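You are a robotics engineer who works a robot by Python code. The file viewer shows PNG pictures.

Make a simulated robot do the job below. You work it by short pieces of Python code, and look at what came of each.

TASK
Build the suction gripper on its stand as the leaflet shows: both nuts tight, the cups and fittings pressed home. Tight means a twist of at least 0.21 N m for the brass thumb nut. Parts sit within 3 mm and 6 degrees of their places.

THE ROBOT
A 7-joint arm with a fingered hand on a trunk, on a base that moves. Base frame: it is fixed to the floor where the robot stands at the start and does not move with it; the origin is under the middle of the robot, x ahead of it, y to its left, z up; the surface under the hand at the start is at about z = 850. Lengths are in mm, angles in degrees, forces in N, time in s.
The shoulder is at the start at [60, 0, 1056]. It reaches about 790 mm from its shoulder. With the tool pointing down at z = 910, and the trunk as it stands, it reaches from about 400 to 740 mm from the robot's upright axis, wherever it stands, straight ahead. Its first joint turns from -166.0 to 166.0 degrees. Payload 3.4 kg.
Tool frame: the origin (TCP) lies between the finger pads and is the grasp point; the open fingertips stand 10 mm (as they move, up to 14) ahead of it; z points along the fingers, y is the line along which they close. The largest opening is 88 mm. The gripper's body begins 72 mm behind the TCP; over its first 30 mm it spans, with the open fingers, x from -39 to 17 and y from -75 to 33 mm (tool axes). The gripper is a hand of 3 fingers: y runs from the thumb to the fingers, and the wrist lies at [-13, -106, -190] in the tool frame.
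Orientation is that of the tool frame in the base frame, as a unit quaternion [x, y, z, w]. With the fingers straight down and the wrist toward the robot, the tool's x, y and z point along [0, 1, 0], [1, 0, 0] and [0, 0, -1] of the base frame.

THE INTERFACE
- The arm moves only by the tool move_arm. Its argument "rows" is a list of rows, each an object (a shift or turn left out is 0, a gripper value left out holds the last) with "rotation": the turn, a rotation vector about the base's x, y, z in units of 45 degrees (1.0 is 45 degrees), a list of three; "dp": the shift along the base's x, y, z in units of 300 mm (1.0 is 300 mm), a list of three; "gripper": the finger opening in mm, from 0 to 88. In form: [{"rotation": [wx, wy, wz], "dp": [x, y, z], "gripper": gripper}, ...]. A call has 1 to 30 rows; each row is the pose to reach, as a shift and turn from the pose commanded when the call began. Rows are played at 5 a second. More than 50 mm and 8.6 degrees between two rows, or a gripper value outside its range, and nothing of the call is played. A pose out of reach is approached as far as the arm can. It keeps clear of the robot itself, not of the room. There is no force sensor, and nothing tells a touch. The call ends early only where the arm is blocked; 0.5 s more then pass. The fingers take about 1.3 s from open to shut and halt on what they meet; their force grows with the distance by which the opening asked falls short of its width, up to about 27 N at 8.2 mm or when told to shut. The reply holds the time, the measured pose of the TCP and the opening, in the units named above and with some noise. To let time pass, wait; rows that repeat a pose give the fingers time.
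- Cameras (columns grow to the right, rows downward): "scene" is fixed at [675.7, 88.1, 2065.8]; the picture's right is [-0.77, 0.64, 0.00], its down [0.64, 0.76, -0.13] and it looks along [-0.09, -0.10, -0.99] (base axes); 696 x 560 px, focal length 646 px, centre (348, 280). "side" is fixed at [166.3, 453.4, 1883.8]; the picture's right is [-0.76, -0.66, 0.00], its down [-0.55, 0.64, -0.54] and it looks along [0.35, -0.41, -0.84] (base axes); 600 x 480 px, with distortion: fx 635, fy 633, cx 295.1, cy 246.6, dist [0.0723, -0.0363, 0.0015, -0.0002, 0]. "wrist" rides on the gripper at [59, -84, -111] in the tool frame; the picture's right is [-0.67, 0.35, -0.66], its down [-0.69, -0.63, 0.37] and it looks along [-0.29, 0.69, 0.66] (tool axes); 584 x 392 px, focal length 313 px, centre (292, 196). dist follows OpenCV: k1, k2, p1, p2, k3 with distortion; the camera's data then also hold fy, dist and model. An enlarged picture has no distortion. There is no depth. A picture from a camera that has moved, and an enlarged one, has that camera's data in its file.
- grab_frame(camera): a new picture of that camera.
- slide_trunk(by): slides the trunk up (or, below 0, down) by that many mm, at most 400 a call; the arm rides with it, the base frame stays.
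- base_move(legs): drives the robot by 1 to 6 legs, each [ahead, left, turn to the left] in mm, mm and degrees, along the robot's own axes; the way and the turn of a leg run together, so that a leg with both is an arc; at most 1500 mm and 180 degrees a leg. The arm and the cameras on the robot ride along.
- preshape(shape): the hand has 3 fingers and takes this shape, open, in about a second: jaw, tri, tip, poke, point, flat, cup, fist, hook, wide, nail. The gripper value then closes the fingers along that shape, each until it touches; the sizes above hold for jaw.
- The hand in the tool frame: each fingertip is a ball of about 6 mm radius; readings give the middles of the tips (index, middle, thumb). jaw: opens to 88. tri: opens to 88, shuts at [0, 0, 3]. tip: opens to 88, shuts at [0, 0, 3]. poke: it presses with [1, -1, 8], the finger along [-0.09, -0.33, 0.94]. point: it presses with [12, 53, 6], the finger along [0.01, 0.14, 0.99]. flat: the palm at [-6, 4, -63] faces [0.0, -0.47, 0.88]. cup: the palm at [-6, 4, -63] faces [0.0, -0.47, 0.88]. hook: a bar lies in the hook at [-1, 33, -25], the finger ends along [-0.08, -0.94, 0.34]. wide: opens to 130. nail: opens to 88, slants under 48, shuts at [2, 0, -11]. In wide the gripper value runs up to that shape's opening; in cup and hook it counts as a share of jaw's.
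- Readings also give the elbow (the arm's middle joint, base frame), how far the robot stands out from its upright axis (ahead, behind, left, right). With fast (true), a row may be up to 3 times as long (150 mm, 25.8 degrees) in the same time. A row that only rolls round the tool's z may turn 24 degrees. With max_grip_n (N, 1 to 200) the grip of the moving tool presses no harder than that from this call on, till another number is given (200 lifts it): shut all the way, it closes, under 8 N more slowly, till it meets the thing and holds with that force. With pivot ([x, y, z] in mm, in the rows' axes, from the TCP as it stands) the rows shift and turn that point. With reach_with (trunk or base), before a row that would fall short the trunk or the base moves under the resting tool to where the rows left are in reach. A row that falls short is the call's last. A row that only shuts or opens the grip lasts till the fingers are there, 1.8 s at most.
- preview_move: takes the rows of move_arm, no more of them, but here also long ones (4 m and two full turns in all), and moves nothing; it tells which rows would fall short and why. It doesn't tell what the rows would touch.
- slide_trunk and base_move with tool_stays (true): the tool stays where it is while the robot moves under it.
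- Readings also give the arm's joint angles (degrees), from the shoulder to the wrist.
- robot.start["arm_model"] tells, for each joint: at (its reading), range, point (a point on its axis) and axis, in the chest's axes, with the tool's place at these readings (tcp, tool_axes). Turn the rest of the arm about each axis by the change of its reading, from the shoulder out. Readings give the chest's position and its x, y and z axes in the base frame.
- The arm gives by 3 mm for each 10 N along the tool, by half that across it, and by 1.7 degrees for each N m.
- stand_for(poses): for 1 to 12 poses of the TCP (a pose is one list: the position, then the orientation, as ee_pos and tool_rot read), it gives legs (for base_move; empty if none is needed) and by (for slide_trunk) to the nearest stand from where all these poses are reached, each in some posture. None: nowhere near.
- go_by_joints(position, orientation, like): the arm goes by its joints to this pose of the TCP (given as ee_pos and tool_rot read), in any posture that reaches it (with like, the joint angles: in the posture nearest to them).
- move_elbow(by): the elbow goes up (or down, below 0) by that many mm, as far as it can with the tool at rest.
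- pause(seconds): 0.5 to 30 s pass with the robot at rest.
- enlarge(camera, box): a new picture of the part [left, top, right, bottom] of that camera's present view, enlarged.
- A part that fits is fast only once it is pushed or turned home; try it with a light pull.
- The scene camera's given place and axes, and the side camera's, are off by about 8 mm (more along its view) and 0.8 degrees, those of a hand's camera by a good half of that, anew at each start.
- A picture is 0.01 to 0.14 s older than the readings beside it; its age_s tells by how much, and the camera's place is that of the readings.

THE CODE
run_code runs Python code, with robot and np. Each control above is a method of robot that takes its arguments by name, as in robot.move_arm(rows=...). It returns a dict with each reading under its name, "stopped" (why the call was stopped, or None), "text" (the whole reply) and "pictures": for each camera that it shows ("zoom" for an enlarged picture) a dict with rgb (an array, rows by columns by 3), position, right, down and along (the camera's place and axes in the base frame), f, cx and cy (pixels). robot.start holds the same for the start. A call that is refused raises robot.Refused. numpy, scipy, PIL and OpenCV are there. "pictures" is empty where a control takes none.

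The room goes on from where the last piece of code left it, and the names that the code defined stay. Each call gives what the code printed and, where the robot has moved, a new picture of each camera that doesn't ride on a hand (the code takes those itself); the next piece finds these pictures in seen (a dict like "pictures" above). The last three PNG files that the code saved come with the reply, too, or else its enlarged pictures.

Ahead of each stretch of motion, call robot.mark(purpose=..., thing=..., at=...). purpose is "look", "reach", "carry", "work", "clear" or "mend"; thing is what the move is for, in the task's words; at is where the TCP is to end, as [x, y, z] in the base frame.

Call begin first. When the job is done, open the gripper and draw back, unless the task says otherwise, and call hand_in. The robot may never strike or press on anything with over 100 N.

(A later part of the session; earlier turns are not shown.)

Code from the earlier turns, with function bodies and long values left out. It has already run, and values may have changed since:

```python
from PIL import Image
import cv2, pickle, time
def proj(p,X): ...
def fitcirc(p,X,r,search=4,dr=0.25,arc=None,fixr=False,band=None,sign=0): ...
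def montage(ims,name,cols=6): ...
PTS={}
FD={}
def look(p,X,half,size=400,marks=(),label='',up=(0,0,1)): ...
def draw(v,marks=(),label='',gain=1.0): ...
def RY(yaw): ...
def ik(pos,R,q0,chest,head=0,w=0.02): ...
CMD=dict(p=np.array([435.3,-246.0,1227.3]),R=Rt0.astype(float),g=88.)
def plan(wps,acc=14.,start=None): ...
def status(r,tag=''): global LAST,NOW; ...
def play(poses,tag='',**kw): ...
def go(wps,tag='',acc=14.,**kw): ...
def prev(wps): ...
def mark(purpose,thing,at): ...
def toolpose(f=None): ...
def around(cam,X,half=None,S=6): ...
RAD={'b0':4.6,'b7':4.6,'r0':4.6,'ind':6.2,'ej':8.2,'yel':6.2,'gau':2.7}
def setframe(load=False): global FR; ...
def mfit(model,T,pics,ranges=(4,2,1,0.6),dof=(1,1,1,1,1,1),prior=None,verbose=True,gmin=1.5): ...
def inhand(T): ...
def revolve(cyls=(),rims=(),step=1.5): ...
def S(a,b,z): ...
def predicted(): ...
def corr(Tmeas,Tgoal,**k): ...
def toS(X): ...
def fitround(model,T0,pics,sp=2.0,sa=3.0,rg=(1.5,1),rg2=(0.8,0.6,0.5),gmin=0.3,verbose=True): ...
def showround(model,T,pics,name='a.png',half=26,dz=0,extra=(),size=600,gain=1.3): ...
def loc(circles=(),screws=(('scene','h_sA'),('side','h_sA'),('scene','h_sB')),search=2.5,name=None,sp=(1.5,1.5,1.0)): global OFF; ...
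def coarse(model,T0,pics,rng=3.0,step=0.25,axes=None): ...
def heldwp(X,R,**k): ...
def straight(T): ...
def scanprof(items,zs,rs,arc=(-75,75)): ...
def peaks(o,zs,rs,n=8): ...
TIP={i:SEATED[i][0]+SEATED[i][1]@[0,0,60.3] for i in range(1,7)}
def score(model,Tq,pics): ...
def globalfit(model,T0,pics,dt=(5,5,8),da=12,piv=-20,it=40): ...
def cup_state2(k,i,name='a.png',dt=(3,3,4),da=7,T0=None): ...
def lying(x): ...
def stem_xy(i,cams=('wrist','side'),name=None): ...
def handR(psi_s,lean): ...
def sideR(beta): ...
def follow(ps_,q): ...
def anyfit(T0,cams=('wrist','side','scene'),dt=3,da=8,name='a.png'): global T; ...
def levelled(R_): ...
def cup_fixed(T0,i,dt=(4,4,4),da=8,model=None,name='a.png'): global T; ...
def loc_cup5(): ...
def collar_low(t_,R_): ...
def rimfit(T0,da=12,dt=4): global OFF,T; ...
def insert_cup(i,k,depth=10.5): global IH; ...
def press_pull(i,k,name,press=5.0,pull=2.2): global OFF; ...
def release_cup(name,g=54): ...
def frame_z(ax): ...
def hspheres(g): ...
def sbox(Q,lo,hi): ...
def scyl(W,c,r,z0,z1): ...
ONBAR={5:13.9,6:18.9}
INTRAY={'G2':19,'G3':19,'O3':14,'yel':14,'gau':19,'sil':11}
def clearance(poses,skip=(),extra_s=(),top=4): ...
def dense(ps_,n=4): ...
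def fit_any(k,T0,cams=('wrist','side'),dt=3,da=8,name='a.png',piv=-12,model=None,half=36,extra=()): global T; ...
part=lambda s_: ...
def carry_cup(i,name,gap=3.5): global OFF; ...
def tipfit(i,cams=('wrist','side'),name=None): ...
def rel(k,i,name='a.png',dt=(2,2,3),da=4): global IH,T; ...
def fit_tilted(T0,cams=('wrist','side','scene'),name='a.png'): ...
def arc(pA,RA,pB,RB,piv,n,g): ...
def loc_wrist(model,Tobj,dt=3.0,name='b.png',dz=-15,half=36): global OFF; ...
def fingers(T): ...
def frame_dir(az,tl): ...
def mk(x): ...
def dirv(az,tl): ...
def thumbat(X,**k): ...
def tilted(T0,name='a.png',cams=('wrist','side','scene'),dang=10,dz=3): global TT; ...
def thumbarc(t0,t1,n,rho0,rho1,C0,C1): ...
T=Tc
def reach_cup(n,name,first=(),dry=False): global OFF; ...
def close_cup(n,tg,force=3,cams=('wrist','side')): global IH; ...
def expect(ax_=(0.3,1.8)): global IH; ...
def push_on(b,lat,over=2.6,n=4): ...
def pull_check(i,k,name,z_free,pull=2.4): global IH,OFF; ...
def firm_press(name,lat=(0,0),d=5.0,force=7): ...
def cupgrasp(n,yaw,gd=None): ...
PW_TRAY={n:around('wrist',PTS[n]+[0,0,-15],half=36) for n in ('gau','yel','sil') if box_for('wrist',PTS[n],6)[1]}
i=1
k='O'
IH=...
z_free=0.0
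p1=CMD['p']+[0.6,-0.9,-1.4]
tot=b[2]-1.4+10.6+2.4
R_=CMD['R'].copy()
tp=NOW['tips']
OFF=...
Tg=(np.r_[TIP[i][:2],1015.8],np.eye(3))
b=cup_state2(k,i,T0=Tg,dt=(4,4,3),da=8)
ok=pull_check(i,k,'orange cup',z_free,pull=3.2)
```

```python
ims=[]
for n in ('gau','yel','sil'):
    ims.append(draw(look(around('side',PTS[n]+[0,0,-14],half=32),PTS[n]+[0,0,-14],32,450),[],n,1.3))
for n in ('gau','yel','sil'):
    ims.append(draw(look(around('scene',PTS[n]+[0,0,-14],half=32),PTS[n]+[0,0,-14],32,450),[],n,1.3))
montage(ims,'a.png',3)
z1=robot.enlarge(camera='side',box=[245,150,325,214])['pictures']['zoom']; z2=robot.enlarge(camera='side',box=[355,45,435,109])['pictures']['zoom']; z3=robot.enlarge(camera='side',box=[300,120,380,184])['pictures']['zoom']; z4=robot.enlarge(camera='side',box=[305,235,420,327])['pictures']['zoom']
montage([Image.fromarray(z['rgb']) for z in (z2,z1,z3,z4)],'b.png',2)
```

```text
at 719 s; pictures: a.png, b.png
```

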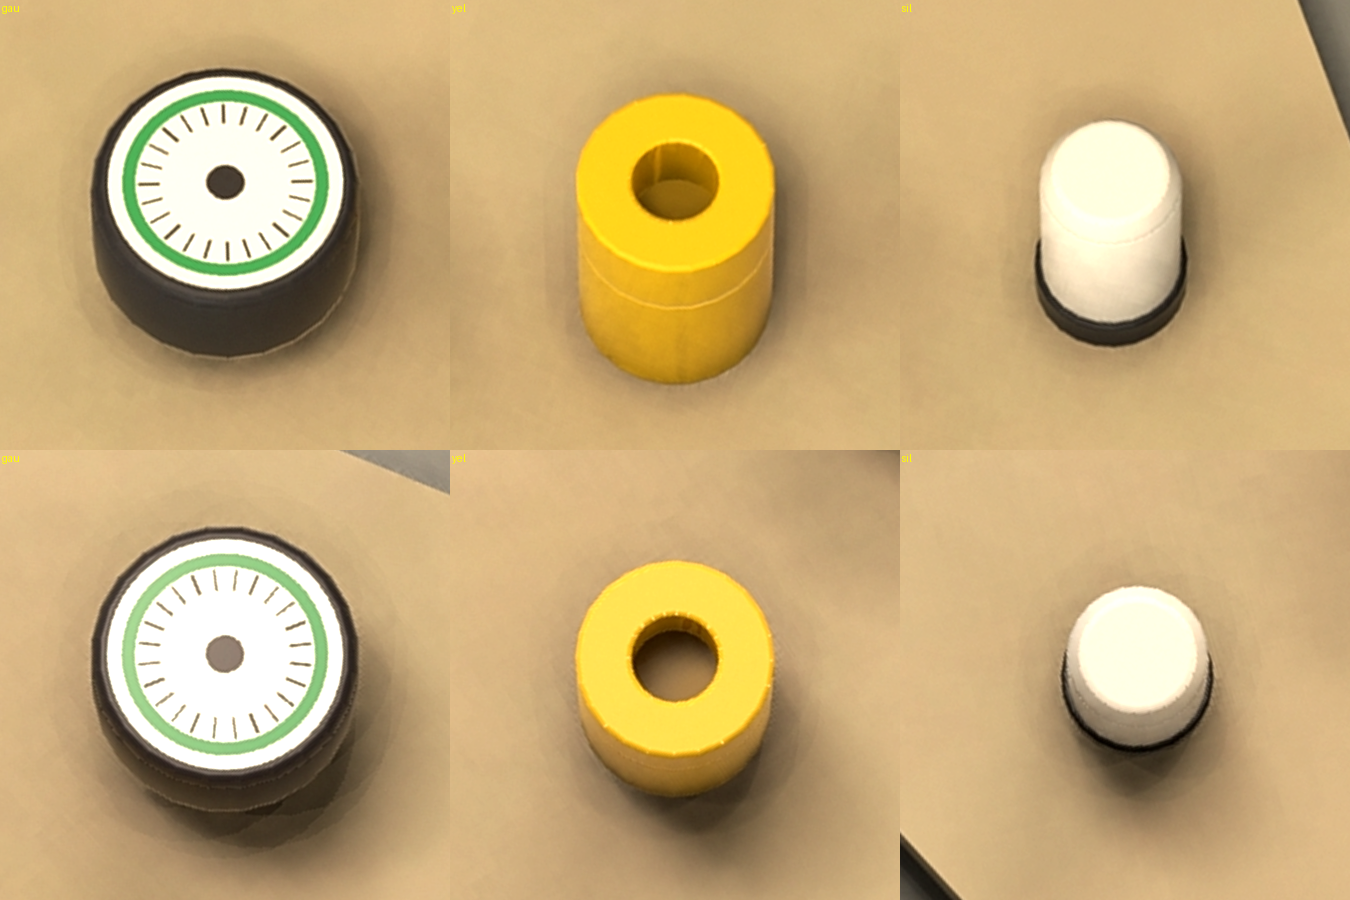

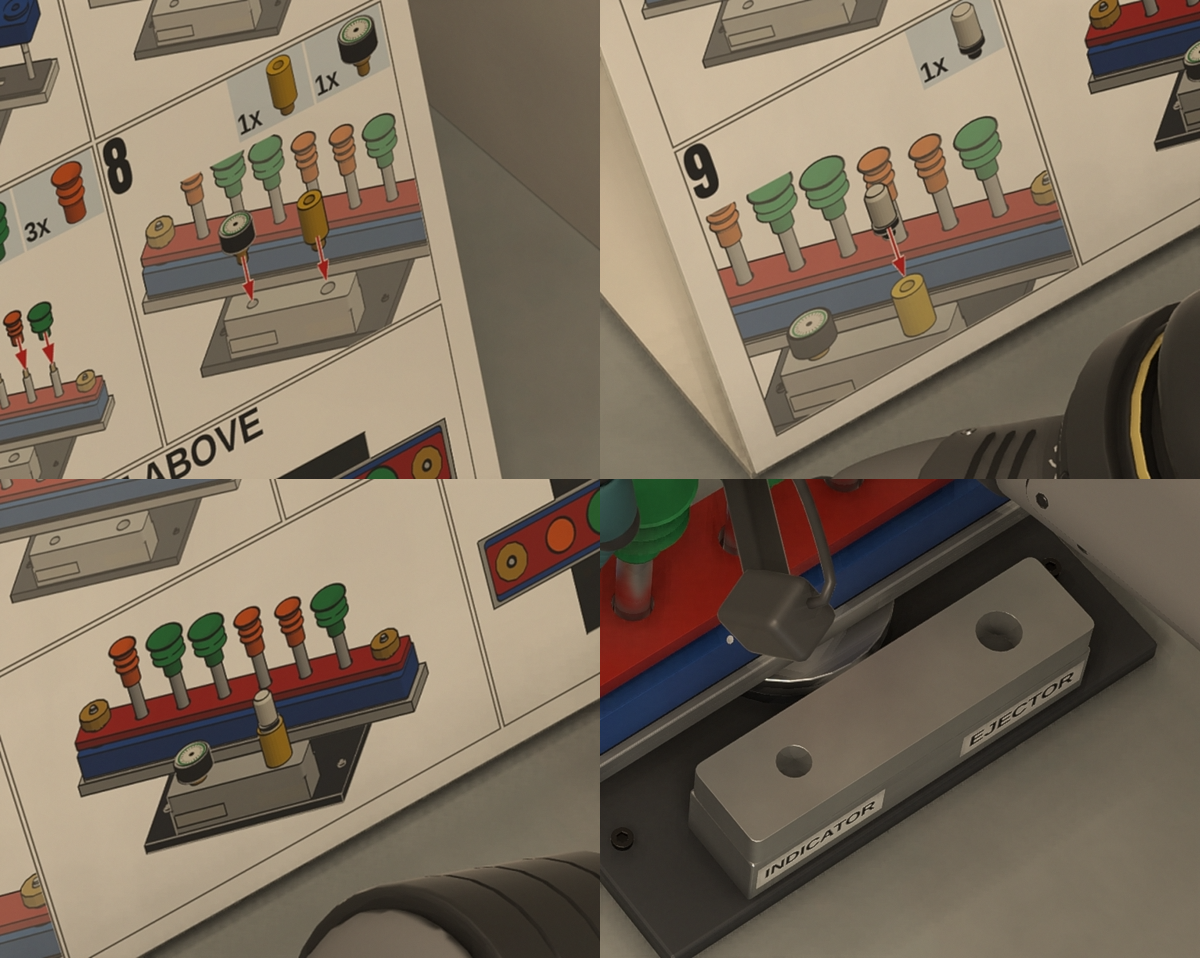

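```python
PF={n:[around(c,PTS[n]+[0,0,-14],half=32) for c in ('side','scene')] for n in ('gau','yel','sil')}
def circ2(pics,X,r,search=2.0):
    m=revolve(rims=[(0,r,'all')]); Tq=mfit(m,(np.array(X,float),np.eye(3)),pics,ranges=(search,1,0.6),dof=(1,1,1,0,0,0),gmin=0.3); return Tq[0]
for p in PF['gau']:
    for r_ in (16.8,14.4,12.9): print('gau',p['cam'],fitcirc(p,PTS['gau'],r_,search=0.7,dr=0.02))
for p in PF['yel']:
    for r_ in (14,6.2): print('yel',p['cam'],fitcirc(p,PTS['yel'],r_,search=1.0,dr=0.02))
print(RAD['ind'],RAD['ej'],toS(PTS['ind']),toS(PTS['ej']))
```

```text
gau side (array([626.11, 334.8 , 902.3 ]), np.float64(16.547832076465774), 0.0014221606327196865)
gau side (array([626.12, 334.8 , 902.3 ]), np.float64(14.536265836095138), 0.0016313534513632912)
gau side (array([626.12, 334.81, 902.3 ]), np.float64(12.66273423907097), 0.004493620478426764)
gau scene (array([626.17, 334.86, 902.3 ]), np.float64(16.547109103835236), 0.004856579337711109)
gau scene (array([626.17, 334.86, 902.3 ]), np.float64(14.543036605499845), 0.003603786551047994)
gau scene (array([626.16, 334.86, 902.3 ]), np.float64(12.648811934275423), 0.005313811634255875)
yel side (array([609.33, 266.89, 912.04]), np.float64(13.887190826197914), 0.048469378485011094)
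yel side (array([609.5 , 266.8 , 912.04]), np.float64(6.151508165027742), 0.0036969530634230214)
yel scene (array([609.42, 267.13, 912.04]), np.float64(13.695602948426432), 0.09139257909942865)
yel scene (array([609.55, 266.86, 912.04]), np.float64(6.1403424072164405), 0.036961614297154013)
6.2 8.2 [-64.22  45.1  901.78] [-64.22 -45.02 901.76]
at 719 s; pictures: 2172_zoom.png, 2173_zoom.png, 2174_zoom.png
```

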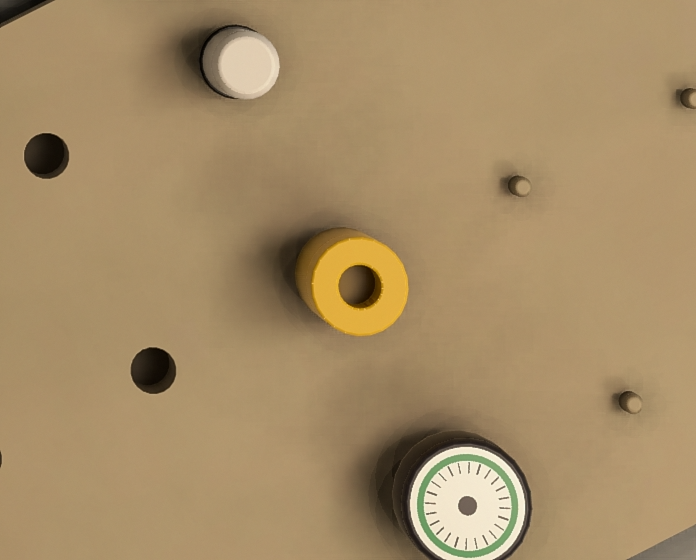

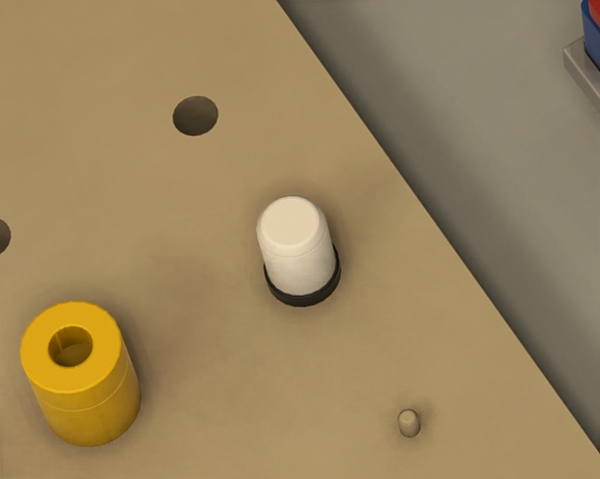

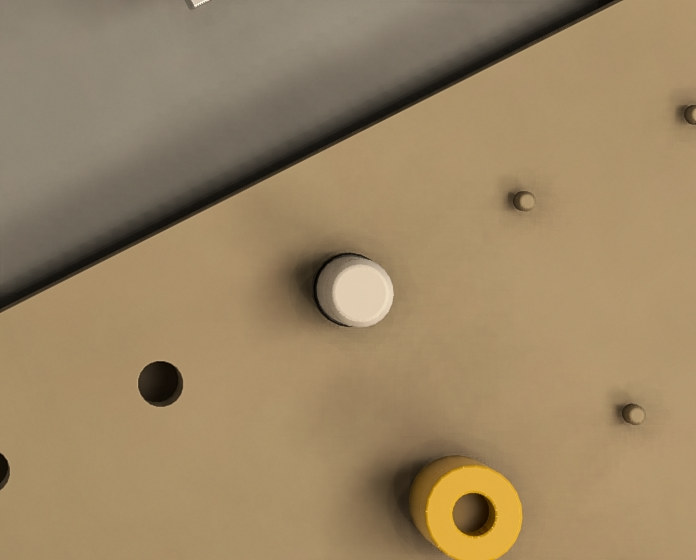

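```python
PTS['gau']=np.array([626.15,334.84,902.3]); PTS['yel']=np.array([609.52,266.83,912.04])
zs=np.arange(-42,2,0.1); rs=np.arange(5,21,0.1)
print('gau',peaks(scanprof([(PF['gau'][0],PTS['gau']),(PF['gau'][1],PTS['gau']),(PW_TRAY['gau'],PTS['gau'],(-85,0))],zs,rs),zs,rs,8))
print('gau wrist',peaks(scanprof([(PW_TRAY['gau'],PTS['gau'],(-85,0))],zs,rs),zs,rs,8))
print('yel',peaks(scanprof([(p,PTS['yel']) for p in PF['yel']],zs,rs),zs,rs,6))
m=revolve(rims=[(0,10.85,(-95,95))]); Tq=coarse(m,(np.array([592.8,198.6,874.]),np.eye(3)),PF['sil'],rng=2); Tq=mfit(m,Tq,PF['sil'],ranges=(1,0.6),dof=(1,1,0,0,0,0),gmin=0.3)
PTS['sil']=np.r_[Tq[0][:2],905.]; zs2=np.arange(-34,6,0.1); rs2=np.arange(5,12,0.05)
print('sil near',PTS['sil'],peaks(scanprof([(p,PTS['sil']) for p in PF['sil']],zs2,rs2),zs2,rs2,6))
print('sil far',peaks(scanprof([(p,PTS['sil'],(100,260)) for p in PF['sil']],zs2,rs2),zs2,rs2,4))
ch=np.array(LAST['chest position']); q0=np.array(LAST['joint angles']); OFF_keep=OFF.copy(); OFF=np.zeros(3)
for n,z_,g_ in (('ind',925,50),('ej',932,40),('ej',962,32)):
    for yaw in (45,55,62,70,76):
        X=np.r_[PTS[n][:2],z_]; q,e=ik(X,RY(yaw),q0,ch); print(n,z_,yaw,np.round(q),round(e,1),end=' ')
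        clearance([dict(p=X+[0,0,h],R=RY(yaw),g=g_) for h in (0,15,30,50,70)],top=3,skip=('block',))
OFF=OFF_keep
```

```text
gau [(np.float64(-0.2), np.float64(16.3), np.float64(10.0)), (np.float64(-0.1), np.float64(16.3), np.float64(10.0)), (np.float64(-0.1), np.float64(16.4), np.float64(10.0)), (np.float64(-0.1), np.float64(16.5), np.float64(10.0)), (np.float64(0.0), np.float64(16.3), np.float64(10.0)), (np.float64(0.0), np.float64(16.4), np.float64(10.0)), (np.float64(0.0), np.float64(16.5), np.float64(10.0)), (np.float64(0.0), np.float64(16.6), np.float64(10.0))]
gau wrist [(np.float64(-0.2), np.float64(16.3), np.float64(10.0)), (np.float64(-0.2), np.float64(16.2), np.float64(10.0)), (np.float64(-0.2), np.float64(16.1), np.float64(10.0)), (np.float64(-0.2), np.float64(14.0), np.float64(10.0)), (np.float64(-0.2), np.float64(12.3), np.float64(10.0)), (np.float64(-0.3), np.float64(16.2), np.float64(10.0)), (np.float64(-0.3), np.float64(16.1), np.float64(10.0)), (np.float64(-0.4), np.float64(16.1), np.float64(10.0))]
yel [(np.float64(0.3), np.float64(6.2), np.float64(9.93)), (np.float64(-1.7), np.float64(13.3), np.float64(7.6)), (np.float64(-38.0), np.float64(13.9), np.float64(6.98)), (np.float64(-17.8), np.float64(11.7), np.float64(5.38)), (np.float64(-15.5), np.float64(12.0), np.float64(5.27)), (np.float64(-11.0), np.float64(14.7), np.float64(4.41))]
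  fit [('side', 20, 20), ('scene', 20, 16)] t [592.83 198.9  874.  ] yaw,rx,ry [-0.  0.  0.] sd [0.04 0.04]
sil near [592.83 198.9  905.  ] [(np.float64(-25.3), np.float64(10.0), np.float64(10.0)), (np.float64(-25.2), np.float64(10.0), np.float64(10.0)), (np.float64(-25.0), np.float64(10.05), np.float64(10.0)), (np.float64(-25.0), np.float64(10.0), np.float64(10.0)), (np.float64(-25.1), np.float64(10.1), np.float64(10.0)), (np.float64(-25.1), np.float64(10.05), np.float64(10.0))]
sil far [(np.float64(-0.9), np.float64(9.85), np.float64(8.72)), (np.float64(2.7), np.float64(8.25), np.float64(6.64)), (np.float64(5.4), np.float64(7.0), np.float64(5.52)), (np.float64(-33.8), np.float64(11.4), np.float64(4.66))]
ind 925 45 [ 16. -16. -13. 131.  38.  60. -92.] 0.0 clear: [((-2.2, 'mP', 0), 'bar'), ((10.5, 'mP', 3), 'cup2'), ((22.6, 'mP', 3), 'cup1')]
ind 925 55 [  18.  -11.  -12.  127.   38.   66. -101.] 0.0 clear: [((4.9, 'mP', 0), 'bar'), ((19.0, 'mP', 3), 'cup2'), ((22.9, 'col', 0), 'cup3')]
ind 925 62 [  20.   -8.  -10.  124.   38.   70. -107.] 0.0 clear: [((10.4, 'mP', 0), 'bar'), ((18.0, 'col', 0), 'cup3'), ((22.3, 'col', 0), 'cup4')]
ind 925 70 [  22.   -5.   -8.  121.   37.   75. -113.] 0.0 clear: [((12.2, 'col', 0), 'cup3'), ((16.6, 'col', 0), 'cup4'), ((16.9, 'mP', 0), 'bar')]
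ind 925 76 [  23.   -3.   -6.  119.   36.   78. -117.] 0.0 clear: [((7.8, 'col', 0), 'cup3'), ((12.8, 'col', 0), 'cup4'), ((22.0, 'mP', 0), 'bar')]
ej 932 45 [  28.   -8.  -18.  122.   37.   71. -105.] 0.0 clear: [((1.8, 'mP', 0), 'bar'), ((16.4, 'mP', 3), 'cup4'), ((21.6, 'mP', 3), 'cup3')]
ej 932 55 [  31.   -3.  -15.  118.   36.   77. -113.] 0.0 clear: [((7.6, 'mP', 0), 'bar'), ((23.7, 'mP', 3), 'cup3'), ((23.8, 'mP', 3), 'cup4')]
ej 932 62 [  33.   -1.  -13.  115.   35.   81. -118.] 0.0 clear: [((12.2, 'mP', 0), 'bar'), ((20.8, 'col', 0), 'cup6'), ((26.5, 'mP', 3), 'cup3')]
ej 932 70 [  35.    2.  -10.  112.   34.   85. -124.] 0.0 clear: [((15.5, 'col', 0), 'cup6'), ((17.9, 'mP', 0), 'bar'), ((21.3, 'col', 0), 'cup5')]
ej 932 76 [-63. -45. -82. 109.  -8.  79. -90.] 0.0 clear: [((12.0, 'col', 0), 'cup6'), ((17.1, 'col', 0), 'cup5'), ((22.0, 'mD', 0), 'bar')]
ej 962 45 [  27.  -10.  -19.  118.   35.   75. -101.] 0.0 clear: [((13.8, 'mt', 0), 'bar'), ((17.6, 'mP', 1), 'cup4'), ((25.5, 'mP', 0), 'stem4')]
ej 962 55 [  29.   -5.  -17.  114.   35.   81. -109.] 0.0 clear: [((16.6, 'mt', 0), 'bar'), ((24.1, 'mP', 1), 'cup4'), ((27.0, 'mP', 1), 'cup3')]
ej 962 62 [-47. -28. -77. 111.  10.  76. -93.] 0.0 clear: [((18.8, 'mt', 0), 'bar'), ((28.9, 'm2', 0), 'cup4'), ((29.3, 'mP', 1), 'cup3')]
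ej 962 70 [-57. -38. -79. 108.  -0.  80. -89.] 0.0 clear: [((21.5, 'mt', 0), 'bar'), ((32.2, 'mM', 0), 'cup4'), ((32.9, 'mP', 1), 'cup3')]
ej 962 76 [-62. -42. -80. 106.  -4.  84. -90.] 0.0 clear: [((23.7, 'mt', 0), 'bar'), ((32.2, 'p2', 0), 'cup5'), ((33.9, 'col', 0), 'cup6')]
at 719 s; pictures: none, as the robot has not moved
```

```python
FIT={'gau':revolve(cyls=[(-17,-3,18.9)],rims=[(0,16.55,'all'),(0,14.54,'all'),(0,12.65,'all')]),
     'yel':revolve(cyls=[(-36,-2,13.95)],rims=[(0,6.15,'all'),(0,13.9,'far'),(-38,13.9,(-80,80))]),
     'sil':revolve(cyls=[(-23,-3,10.0)],rims=[(-25.1,10.02,(-80,80)),(-31,10.85,(-85,85)),(-0.9,9.85,(100,260))])}
YF=62; GZ={'gau':-9.0,'yel':-11.0,'sil':-9.5}; GO={'gau':54,'yel':44,'sil':36}
def fitgrasp(n,yaw): return PTS[n]+[0,0,GZ[n]+3.0]-RY(yaw)@np.array([-1.2,0.3,0])
def reach_fit(n,name,first=(),via=(),yaw=YF,dry=False,off=(-2.0,0.8,0.0),zmin=1012):
    global OFF
    g_=GO[n]; tg=fitgrasp(n,yaw); o_keep=OFF; OFF=np.array(off,float); p_=(list(first)+list(via))[-1]['p']
    top=tg+[0,0,62]-OFF; wps=list(first)+list(via)
    if not via:
        d=np.linalg.norm((top-p_)[:2]); mid=top+(p_-top)*min(0.55,150/d); mid[2]=max(p_[2]-14,zmin); wps.append(dict(p=mid,R=RY(yaw-8),g=g_,v=44,r=60))
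    wps+=[dict(p=top,R=RY(yaw),g=g_,v=40,r=25),dict(p=tg+[0,0,18]-OFF,R=RY(yaw),g=g_,v=20,r=4),dict(p=tg-OFF,R=RY(yaw),g=g_,v=7)]
    prev(wps); clearance(dense(plan(wps)),top=6)
    if dry: OFF=o_keep; return
    mark('reach',name,tg); r=go(wps,'to '+n)
    setframe(); FD[FR][:3]=OFF; ih=loc_wrist(FIT[n],(PTS[n].copy(),np.eye(3)),dt=3.5,name='a.png',dz=-12); print('tool-tg',toolpose()[0]-tg); return tg
g_keep=CMD['g']; CMD['g']=46
reach_fit('gau','gauge',first=[dict(p=CMD['p']+[0,0,36],R=CMD['R'],g=46,v=20,r=14)],dry=True); CMD['g']=g_keep
```

```text
18 rows; every row is in reach
clear: [((8.3, 'mt', 65), 'gau'), ((8.4, 'tt', 2), 'cup1'), ((11.6, 't2', 71), 'yel'), ((13.3, 'it', 71), 'tray'), ((13.9, 'tt', 2), 'cup2'), ((24.6, 'tt', 0), 'stem1')]
at 719 s; pictures: scene, side
```

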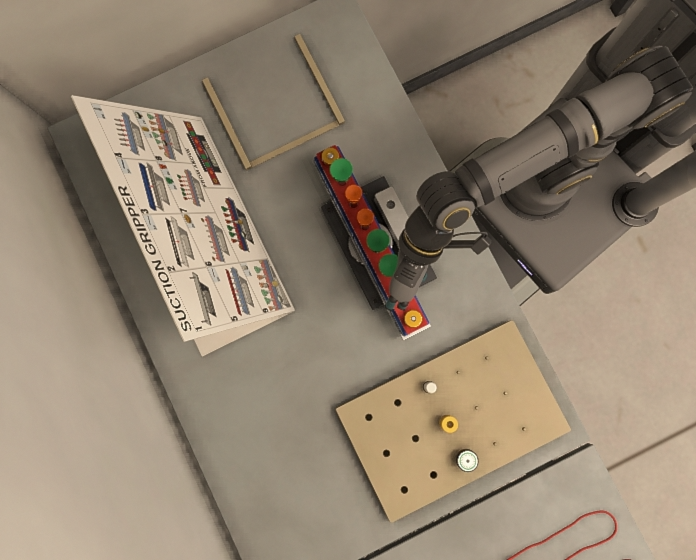

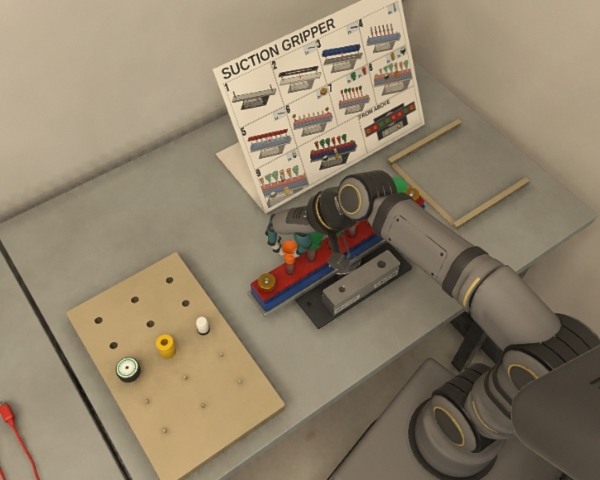

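```python
release_cup('orange cup',46)
tg=reach_fit('gau','gauge',first=[dict(p=CMD['p']+[0,0,36],R=CMD['R'],g=46,v=20,r=14)])
```

```text
open t 720.6 stop None | tool [ 534.27   40.84 1013.51] ee-tool [ 0.13  0.36 -1.61] tool-cmd [-0.02 -0.79  1.64] [0.17 0.18 0.42] | w 45.2 [[7.3, 29.3, 2.6], [-8.5, 28.9, 3.5], [0.3, -29.4, 1.9]] | q [16.0, -16.3, 5.1, 115.4, 26.2, 49.0, -43.2] chest [104.4, 40.2, 956.0]
    ["joints allow a turn about the tool's z of: [160.0, -110.0]"]
18 rows; every row is in reach
clear: [((8.3, 'mt', 65), 'gau'), ((8.4, 'tt', 2), 'cup1'), ((11.6, 't2', 71), 'yel'), ((13.3, 'it', 71), 'tray'), ((13.9, 'tt', 2), 'cup2'), ((24.6, 'tt', 0), 'stem1')]
to gau t 725.0 stop None | tool [626.57 333.21 897.48] ee-tool [ 0.73  0.29 -0.38] tool-cmd [-0.38 -1.13  1.18] [0.15 0.53 0.28] | w 52.7 [[7.2, 32.2, 3.0], [-6.8, 32.3, 3.0], [0.1, -33.2, 2.1]] | q [-10.5, 32.2, 19.7, 79.0, 17.5, 41.7, -47.6] chest [104.9, 40.5, 956.0]
    ["joints allow a turn about the tool's z of: [120.0, -50.0]"]
  fit [('wrist', 118, 113)] t [625.99 333.57 901.42] yaw,rx,ry [ 0.   -0.    0.01] sd [0.09 0.05 0.11]
off [-1.84  2.07  0.88] in hand [-1.6  -0.91 -5.13] axis [ 0.54 -0.12]
tool-tg [0.16 1.27 0.88]
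at 725 s; pictures: scene, side, a.png
```

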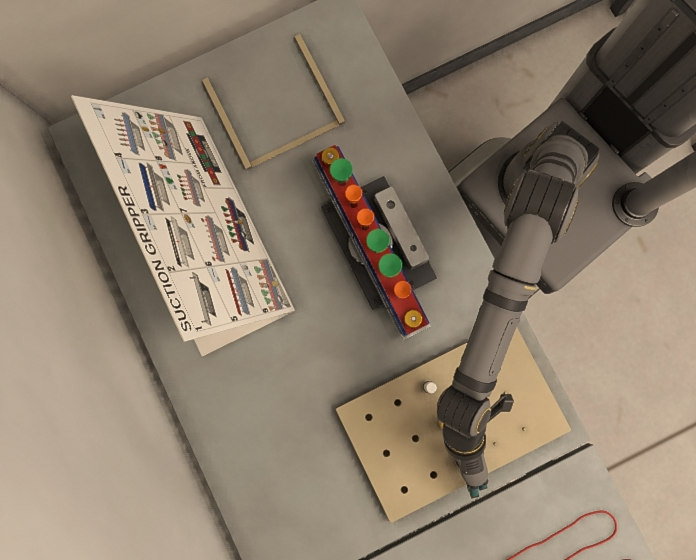

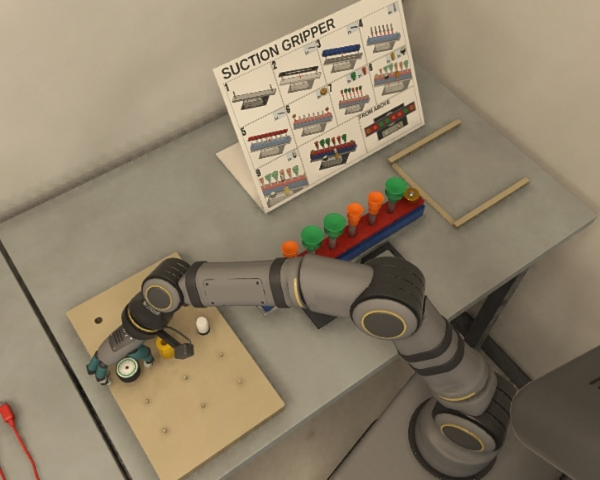

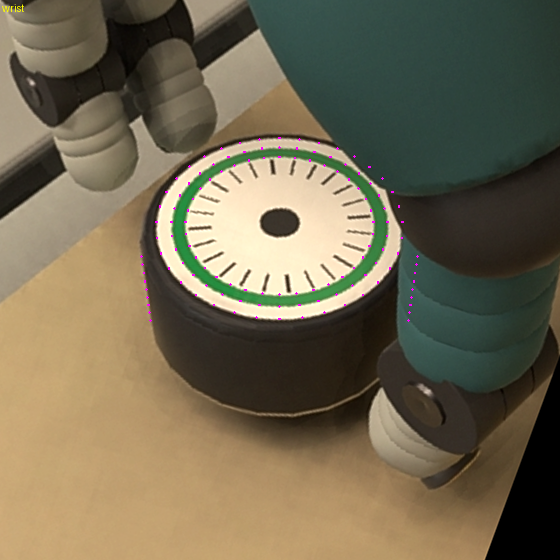

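```python
print('gau wrist',peaks(scanprof([(around('wrist',PTS['gau']+[0,0,-12],half=30),PTS['gau'],(-70,30))],np.arange(-30,-10,0.1),np.arange(17,20,0.1)),np.arange(-30,-10,0.1),np.arange(17,20,0.1),3))
def meas_fit(n,T0=None,cams=('wrist','side'),dt=(2,2,2),da=4,name='a.png',piv=-9,dz=-14,half=36,extra=(),model=None):
    global T,IH
    model=model or FIT[n]; T0=T0 or predicted(); pics=[around(c,T0[0]+T0[1]@[0,0,dz],half=half) for c in cams]
    T1=globalfit(model,T0,pics,dt=dt,da=da,piv=piv,it=40); T=fitround(model,T1,pics,sp=1.5,sa=3,rg=(0.8,),rg2=(0.7,0.5))
    if name: showround(model,T,pics,name,half=half,dz=dz,extra=list(extra),size=560)
    IH=inhand(T); print('in hand',IH[0],'axis',np.degrees(IH[1][:2,2]),'| top',T[0],'tilt',np.degrees(T[1][:2,2])); fingers(T); return pics
pp=CMD['p']+[0,-0.8,-1.3]
r=play([dict(p=pp,R=CMD['R'].copy(),g=54),dict(p=pp,R=CMD['R'].copy(),g=0.)],'close',max_grip_n=4)
loc([],search=2.5,sp=(1,1,1)); pics=meas_fit('gau',(PTS['gau'].copy(),np.eye(3))); print(T[0]-PTS['gau'])
```

```text
gau wrist [(np.float64(-17.6), np.float64(18.9), np.float64(10.0)), (np.float64(-17.7), np.float64(18.9), np.float64(10.0)), (np.float64(-17.4), np.float64(19.0), np.float64(10.0))]
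close t 727.0 stop None | tool [625.1  332.14 896.21] ee-tool [ 1.4   0.26 -0.81] tool-cmd [-1.85 -1.4   1.21] [0.1  0.48 0.24] | w 32.6 [[6.5, 20.9, 3.5], [-7.5, 22.5, 2.9], [-0.7, -23.4, 1.2]] | q [-10.2, 32.1, 19.9, 79.6, 17.7, 41.4, -48.0] chest [104.9, 40.5, 956.0]
    ["joints allow a turn about the tool's z of: [120.0, -50.0]"]
loc off [-2.25  1.29  0.78] n 1 res [0.08] sd [0.52 0.31 0.9 ]
  fit [('wrist', 121, 110), ('side', 123, 116)] t [625.61 333.98 902.22] yaw,rx,ry [-0.  -0.1 -0.2] sd [0.03 0.01 0.04 0.14 0.12]
in hand [-1.15 -0.35 -6.45] axis [ 0.7  -0.14] | top [625.61 333.98 902.22] tilt [-0.2  0.1]
fingers r,z: [[22.6, -9.9], [23.7, -9.5], [23.1, -7.6]]
[-0.54 -0.86 -0.08]
at 727 s; pictures: scene, side, a.png
```

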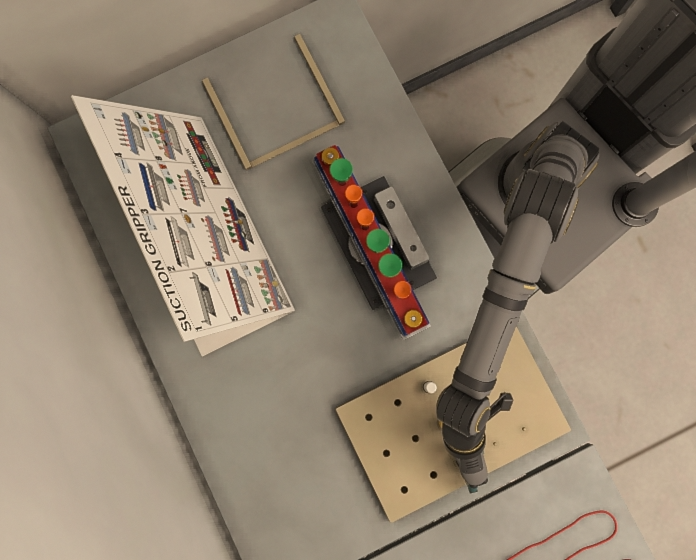

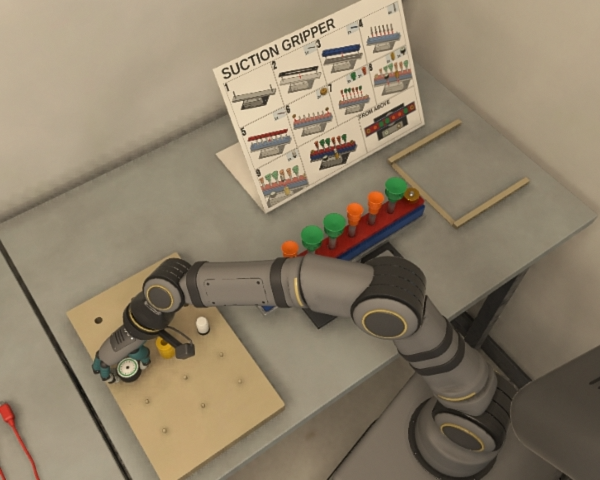

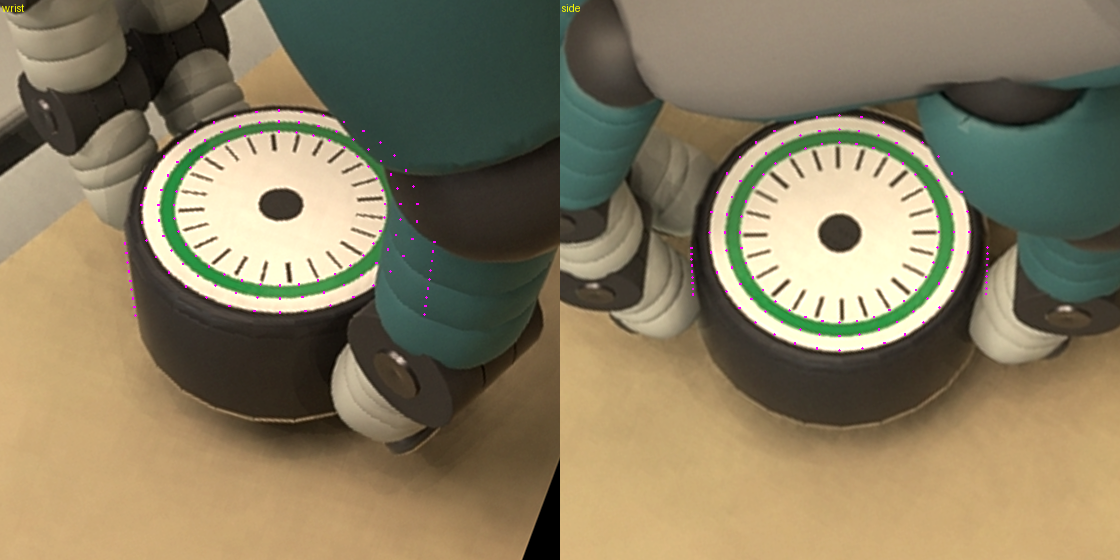

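```python
FIT['gau']=revolve(cyls=[(-17,-3,18.9)],rims=[(0,16.55,'all'),(0,14.54,'all'),(0,12.65,'all'),(-17.6,18.9,(-80,80))])
def carry_fit(n,name,top,held,via,lift=70,dry=False,off=(-1.5,0.4,0.0),hover=14):
    global OFF
    o_keep=OFF.copy(); OFF=np.array(off,float); Rg_=levelled(RY(YF)); p_here=CMD['p'].copy()
    wps=[dict(p=p_here+[0,0,22],R=CMD['R'],g=0,v=10,r=2),dict(p=p_here+[0,0,lift],R=CMD['R'],g=0,v=30,r=24)]+[heldwp(X,Rg_,g=0,v=42,r=60) for X in via]+[heldwp(top+[0,0,hover],Rg_,g=0,v=38,r=8),heldwp(top,Rg_,g=0,v=8)]
    hs=[(IH[0]+IH[1]@[0,0,z_],r_) for z_,r_ in held]
    prev(wps); clearance([dict(q,gw=NOW['w']+3) for q in dense(plan(wps))][14:],extra_s=hs,top=7)
    if dry: OFF=o_keep; return
    mark('carry',name,wps[-1]['p']+[0,0,-20]); return go(wps,'carry')
INTRAY.pop('gau')
top=np.r_[PTS['ind'][:2],952.]; HG=[(-9,20),(-24,10),(-38,6.5)]
VG=[S(-70,290,975),S(-84,150,972)]
carry_fit('gau','gauge',top,HG,VG,dry=True)
```

```text
19 rows; every row is in reach
clear: [((5.7, 'held', 61), 'block'), ((15.2, 'mD', 61), 'bar'), ((24.2, 'p1', 61), 'cup2'), ((25.7, 'p2', 61), 'cup3'), ((26.5, 'held', 0), 'tray'), ((27.4, 'held', 13), 'yel'), ((32.1, 'mP', 48), 'cup1')]
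at 727 s; pictures: scene, side
```

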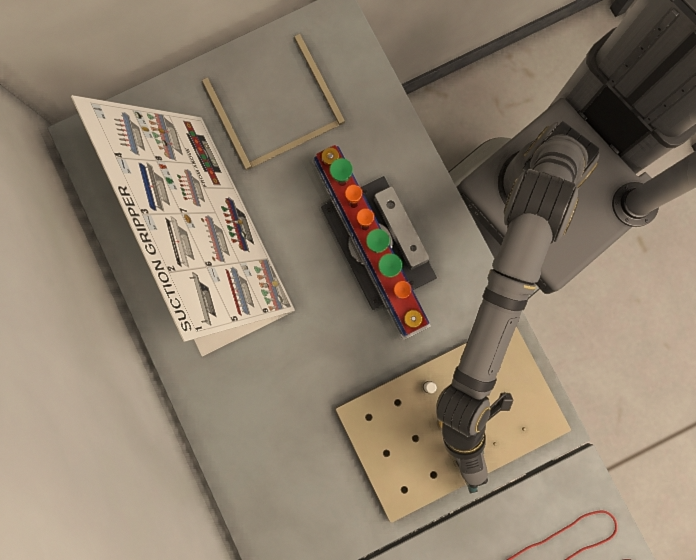

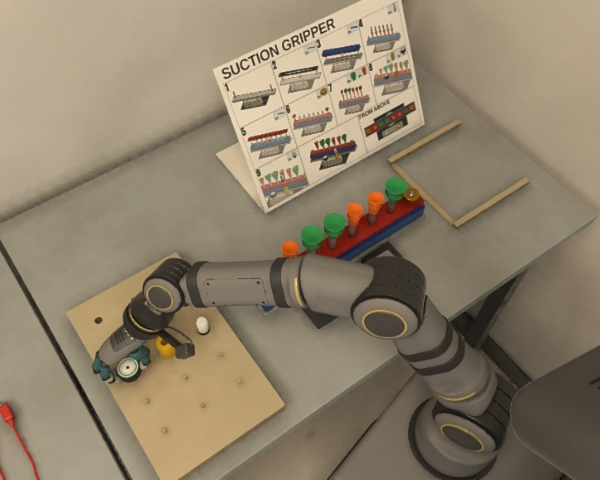

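```python
top=np.r_[PTS['ind'][:2],953.]
r=carry_fit('gau','gauge',top,HG,VG)
loc(['ind'],search=3,sp=(2,2,2),name='b.png')
pics=meas_fit('gau',dt=(3,3,3),da=6,dz=-28,half=42,extra=[('circ',PTS['ind'],6.2,(0,255,255))])
```

```text
19 rows; every row is in reach
clear: [((6.7, 'held', 61), 'block'), ((15.2, 'mD', 61), 'bar'), ((24.3, 'mM', 61), 'cup2'), ((26.0, 'p2', 61), 'cup3'), ((26.5, 'held', 0), 'tray'), ((27.4, 'held', 13), 'yel'), ((31.9, 'mP', 48), 'cup1')]
carry t 731.3 stop None | tool [452.67 -10.54 946.63] ee-tool [ 0.63 -1.36  0.97] tool-cmd [-1.46 -1.84  0.07] [0.24 0.16 0.28] | w 33.7 [[6.5, 20.9, 3.5], [-7.5, 22.5, 2.9], [-0.7, -23.4, 1.2]] | q [18.8, -9.0, -11.1, 120.4, 36.8, 74.6, -103.8] chest [104.4, 40.0, 956.0]
    ["joints allow a turn about the tool's z of: [60.0, -100.0]"]
loc off [-1.43 -0.09  0.1 ] n 4 res [0.08, 0.3, 0.21, 0.3] sd [0.14 0.1  0.25]
  fit [('wrist', 138, 123), ('side', 134, 127)] t [454.25  -9.94 953.22] yaw,rx,ry [0.03 0.8  2.06] sd [0.02 0.01 0.03 0.11 0.09]
in hand [-1.8  -0.3  -6.59] axis [-1.25  0.24] | top [454.25  -9.94 953.22] tilt [ 2.06 -0.8 ]
fingers r,z: [[22.7, -10.2], [23.6, -9.3], [23.1, -7.9]]
at 731 s; pictures: scene, side, b.png, a.png
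```

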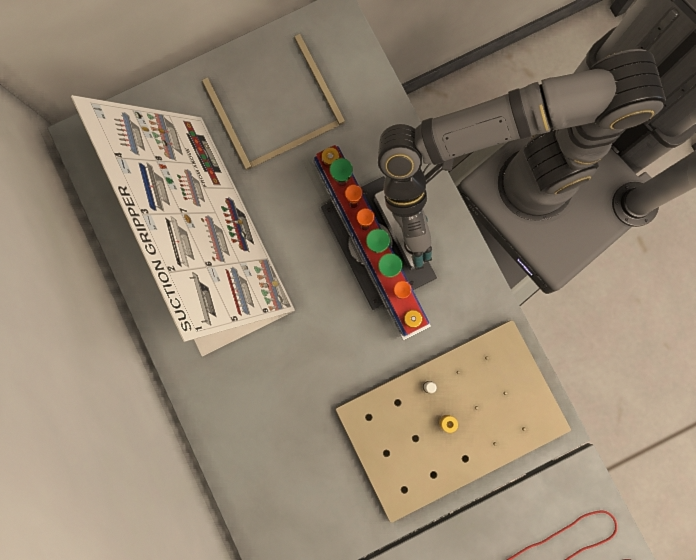

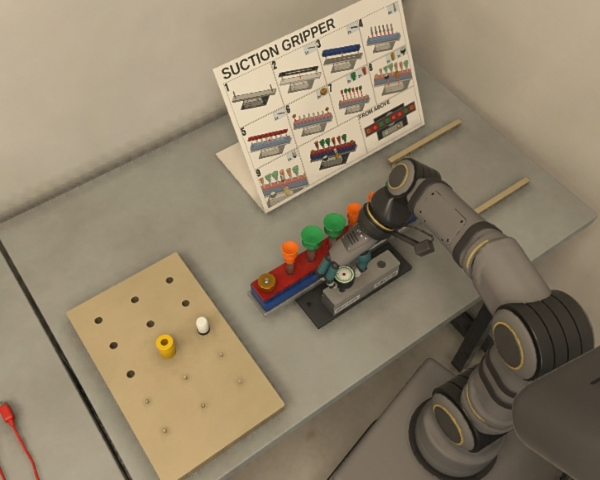

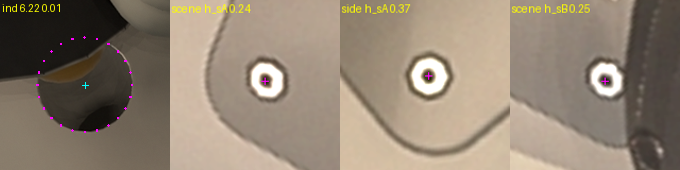

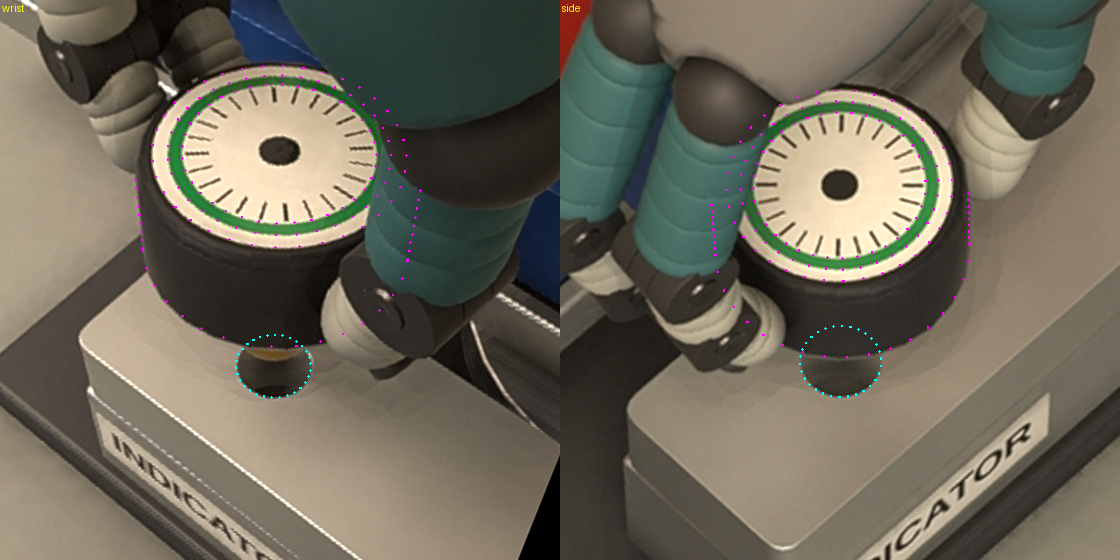

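```python
pw=around('wrist',T[0]+T[1]@[0,0,-40],half=14)
def ringscan(p,T,zs,rs,arc=(-45,45)):
    k_=p['f']/np.linalg.norm(T[0]-p['position']); im=cv2.GaussianBlur(np.sqrt(p['rgb'].astype(np.float32)+6)*16,(0,0),max(0.1*k_,0.8))
    gx=cv2.Sobel(im,cv2.CV_32F,1,0)*k_/8; gy=cv2.Sobel(im,cv2.CV_32F,0,1)*k_/8; d=T[1].T@(p['position']-T[0]); a=np.arctan2(d[1],d[0])+np.radians(np.linspace(arc[0],arc[1],40))
    U=np.stack([np.cos(a),np.sin(a),0*a],-1); Tg=np.stack([-np.sin(a),np.cos(a),0*a],-1)@T[1].T; out=np.zeros((len(zs),len(rs)))
    for i_,z_ in enumerate(zs):
        W=T[0]+([0,0,z_]+rs[:,None,None]*U[None])@T[1].T; uv=proj(p,W); tn=proj(p,W+0.1*Tg[None])-uv; tn/=np.linalg.norm(tn,axis=-1,keepdims=True); Q=(uv-0.5).astype(np.float32)
        g=cv2.remap(gx,Q[...,0],Q[...,1],cv2.INTER_LINEAR)*tn[...,1:2]-cv2.remap(gy,Q[...,0],Q[...,1],cv2.INTER_LINEAR)*tn[...,0:1]
        out[i_]=np.sqrt(np.linalg.norm(g,axis=-1)).mean(1)
    return out
zs=np.arange(-47,-36,0.1); rs=np.arange(4,7.1,0.25); o=ringscan(pw,T,zs,rs)
print([(float(r_),round(float(zs[o[:,j].argmax()]),1),round(float(o[:,j].max()),1)) for j,r_ in enumerate(rs)])
v=look(pw,T[0]+T[1]@[0,0,-42],14,600); th=np.radians(np.arange(0,360,8)); ring=lambda z_,r_:T[0]+np.stack([r_*np.cos(th),r_*np.sin(th),z_+0*th],-1)@T[1].T
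draw(v,[('pts',ring(-42.3,5.8))],'',2.0).save('a.png')
```

```text
[(4.0, -39.9, 10.2), (4.25, -39.6, 10.1), (4.5, -39.2, 10.1), (4.75, -38.8, 10.0), (5.0, -38.5, 9.9), (5.25, -38.1, 9.8), (5.5, -37.8, 9.7), (5.75, -37.4, 9.5), (6.0, -37.0, 9.5), (6.25, -36.7, 9.5), (6.5, -36.3, 9.4), (6.75, -36.1, 9.0), (7.0, -37.4, 8.1)]
at 731 s; pictures: a.png
```

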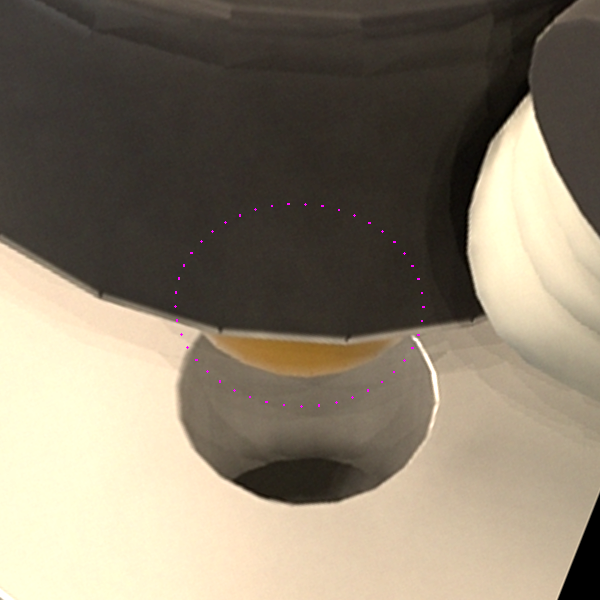

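```python
LB={'gau':40.3}
def axis_goal(hole,top_z): return (np.array([hole[0],hole[1],top_z]),straight(T))
H_=PTS['ind']; Tg=axis_goal(H_,H_[2]+LB['gau']+2.2)
w1=corr(T,(Tg[0]+[0,0,4.5],Tg[1]),g=0,v=5,r=1.5); w2=corr(T,Tg,g=0,v=3)
r=go([w1,w2],'align')
def rel_fit(n,hole,circles,name='a.png',dt=(2,2,2),da=4,T0=None,half=40,dz=-24,cams=('wrist','side'),rh=6.2):
    loc(circles,search=2.5,sp=(1.5,1.5,2.0),name='b.png' if circles else None)
    meas_fit(n,T0=T0,dt=dt,da=da,dz=dz,half=half,name=name,extra=[('circ',hole,rh,(0,255,255))],cams=cams)
    b=T[0]+T[1]@[0,0,-LB[n]]-hole; print('REL stub end - hole',b); return b
b=rel_fit('gau',H_,['ej'])
```

```text
align t 733.5 stop None | tool [452.54  -8.25 938.39] ee-tool [ 0.86 -0.25  0.41] tool-cmd [-1.13 -0.24  0.78] [0.41 0.42 0.28] | w 33.7 [[6.5, 20.9, 3.5], [-7.5, 22.5, 2.9], [-0.7, -23.4, 1.2]] | q [18.7, -10.2, -11.2, 123.1, 37.4, 71.8, -105.9] chest [104.4, 40.0, 956.0]
    ["joints allow a turn about the tool's z of: [50.0, -100.0]"]
loc off [-1.5   0.54 -0.04] n 3 res [0.35, 0.05, 1.53] sd [0.21 0.29 0.63]
  fit [('wrist', 136, 124), ('side', 139, 129)] t [453.38  -8.46 944.15] yaw,rx,ry [ 0.04 -0.02  0.22] sd [0.02 0.02 0.03 0.11 0.1 ]
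in hand [-1.63 -0.28 -6.56] axis [-1.11  0.4 ] | top [453.38  -8.46 944.15] tilt [0.22 0.02]
fingers r,z: [[22.7, -10.1], [23.6, -9.2], [23.1, -7.9]]
REL stub end - hole [-0.33  0.69  2.07]
at 734 s; pictures: scene, side, b.png, a.png
```

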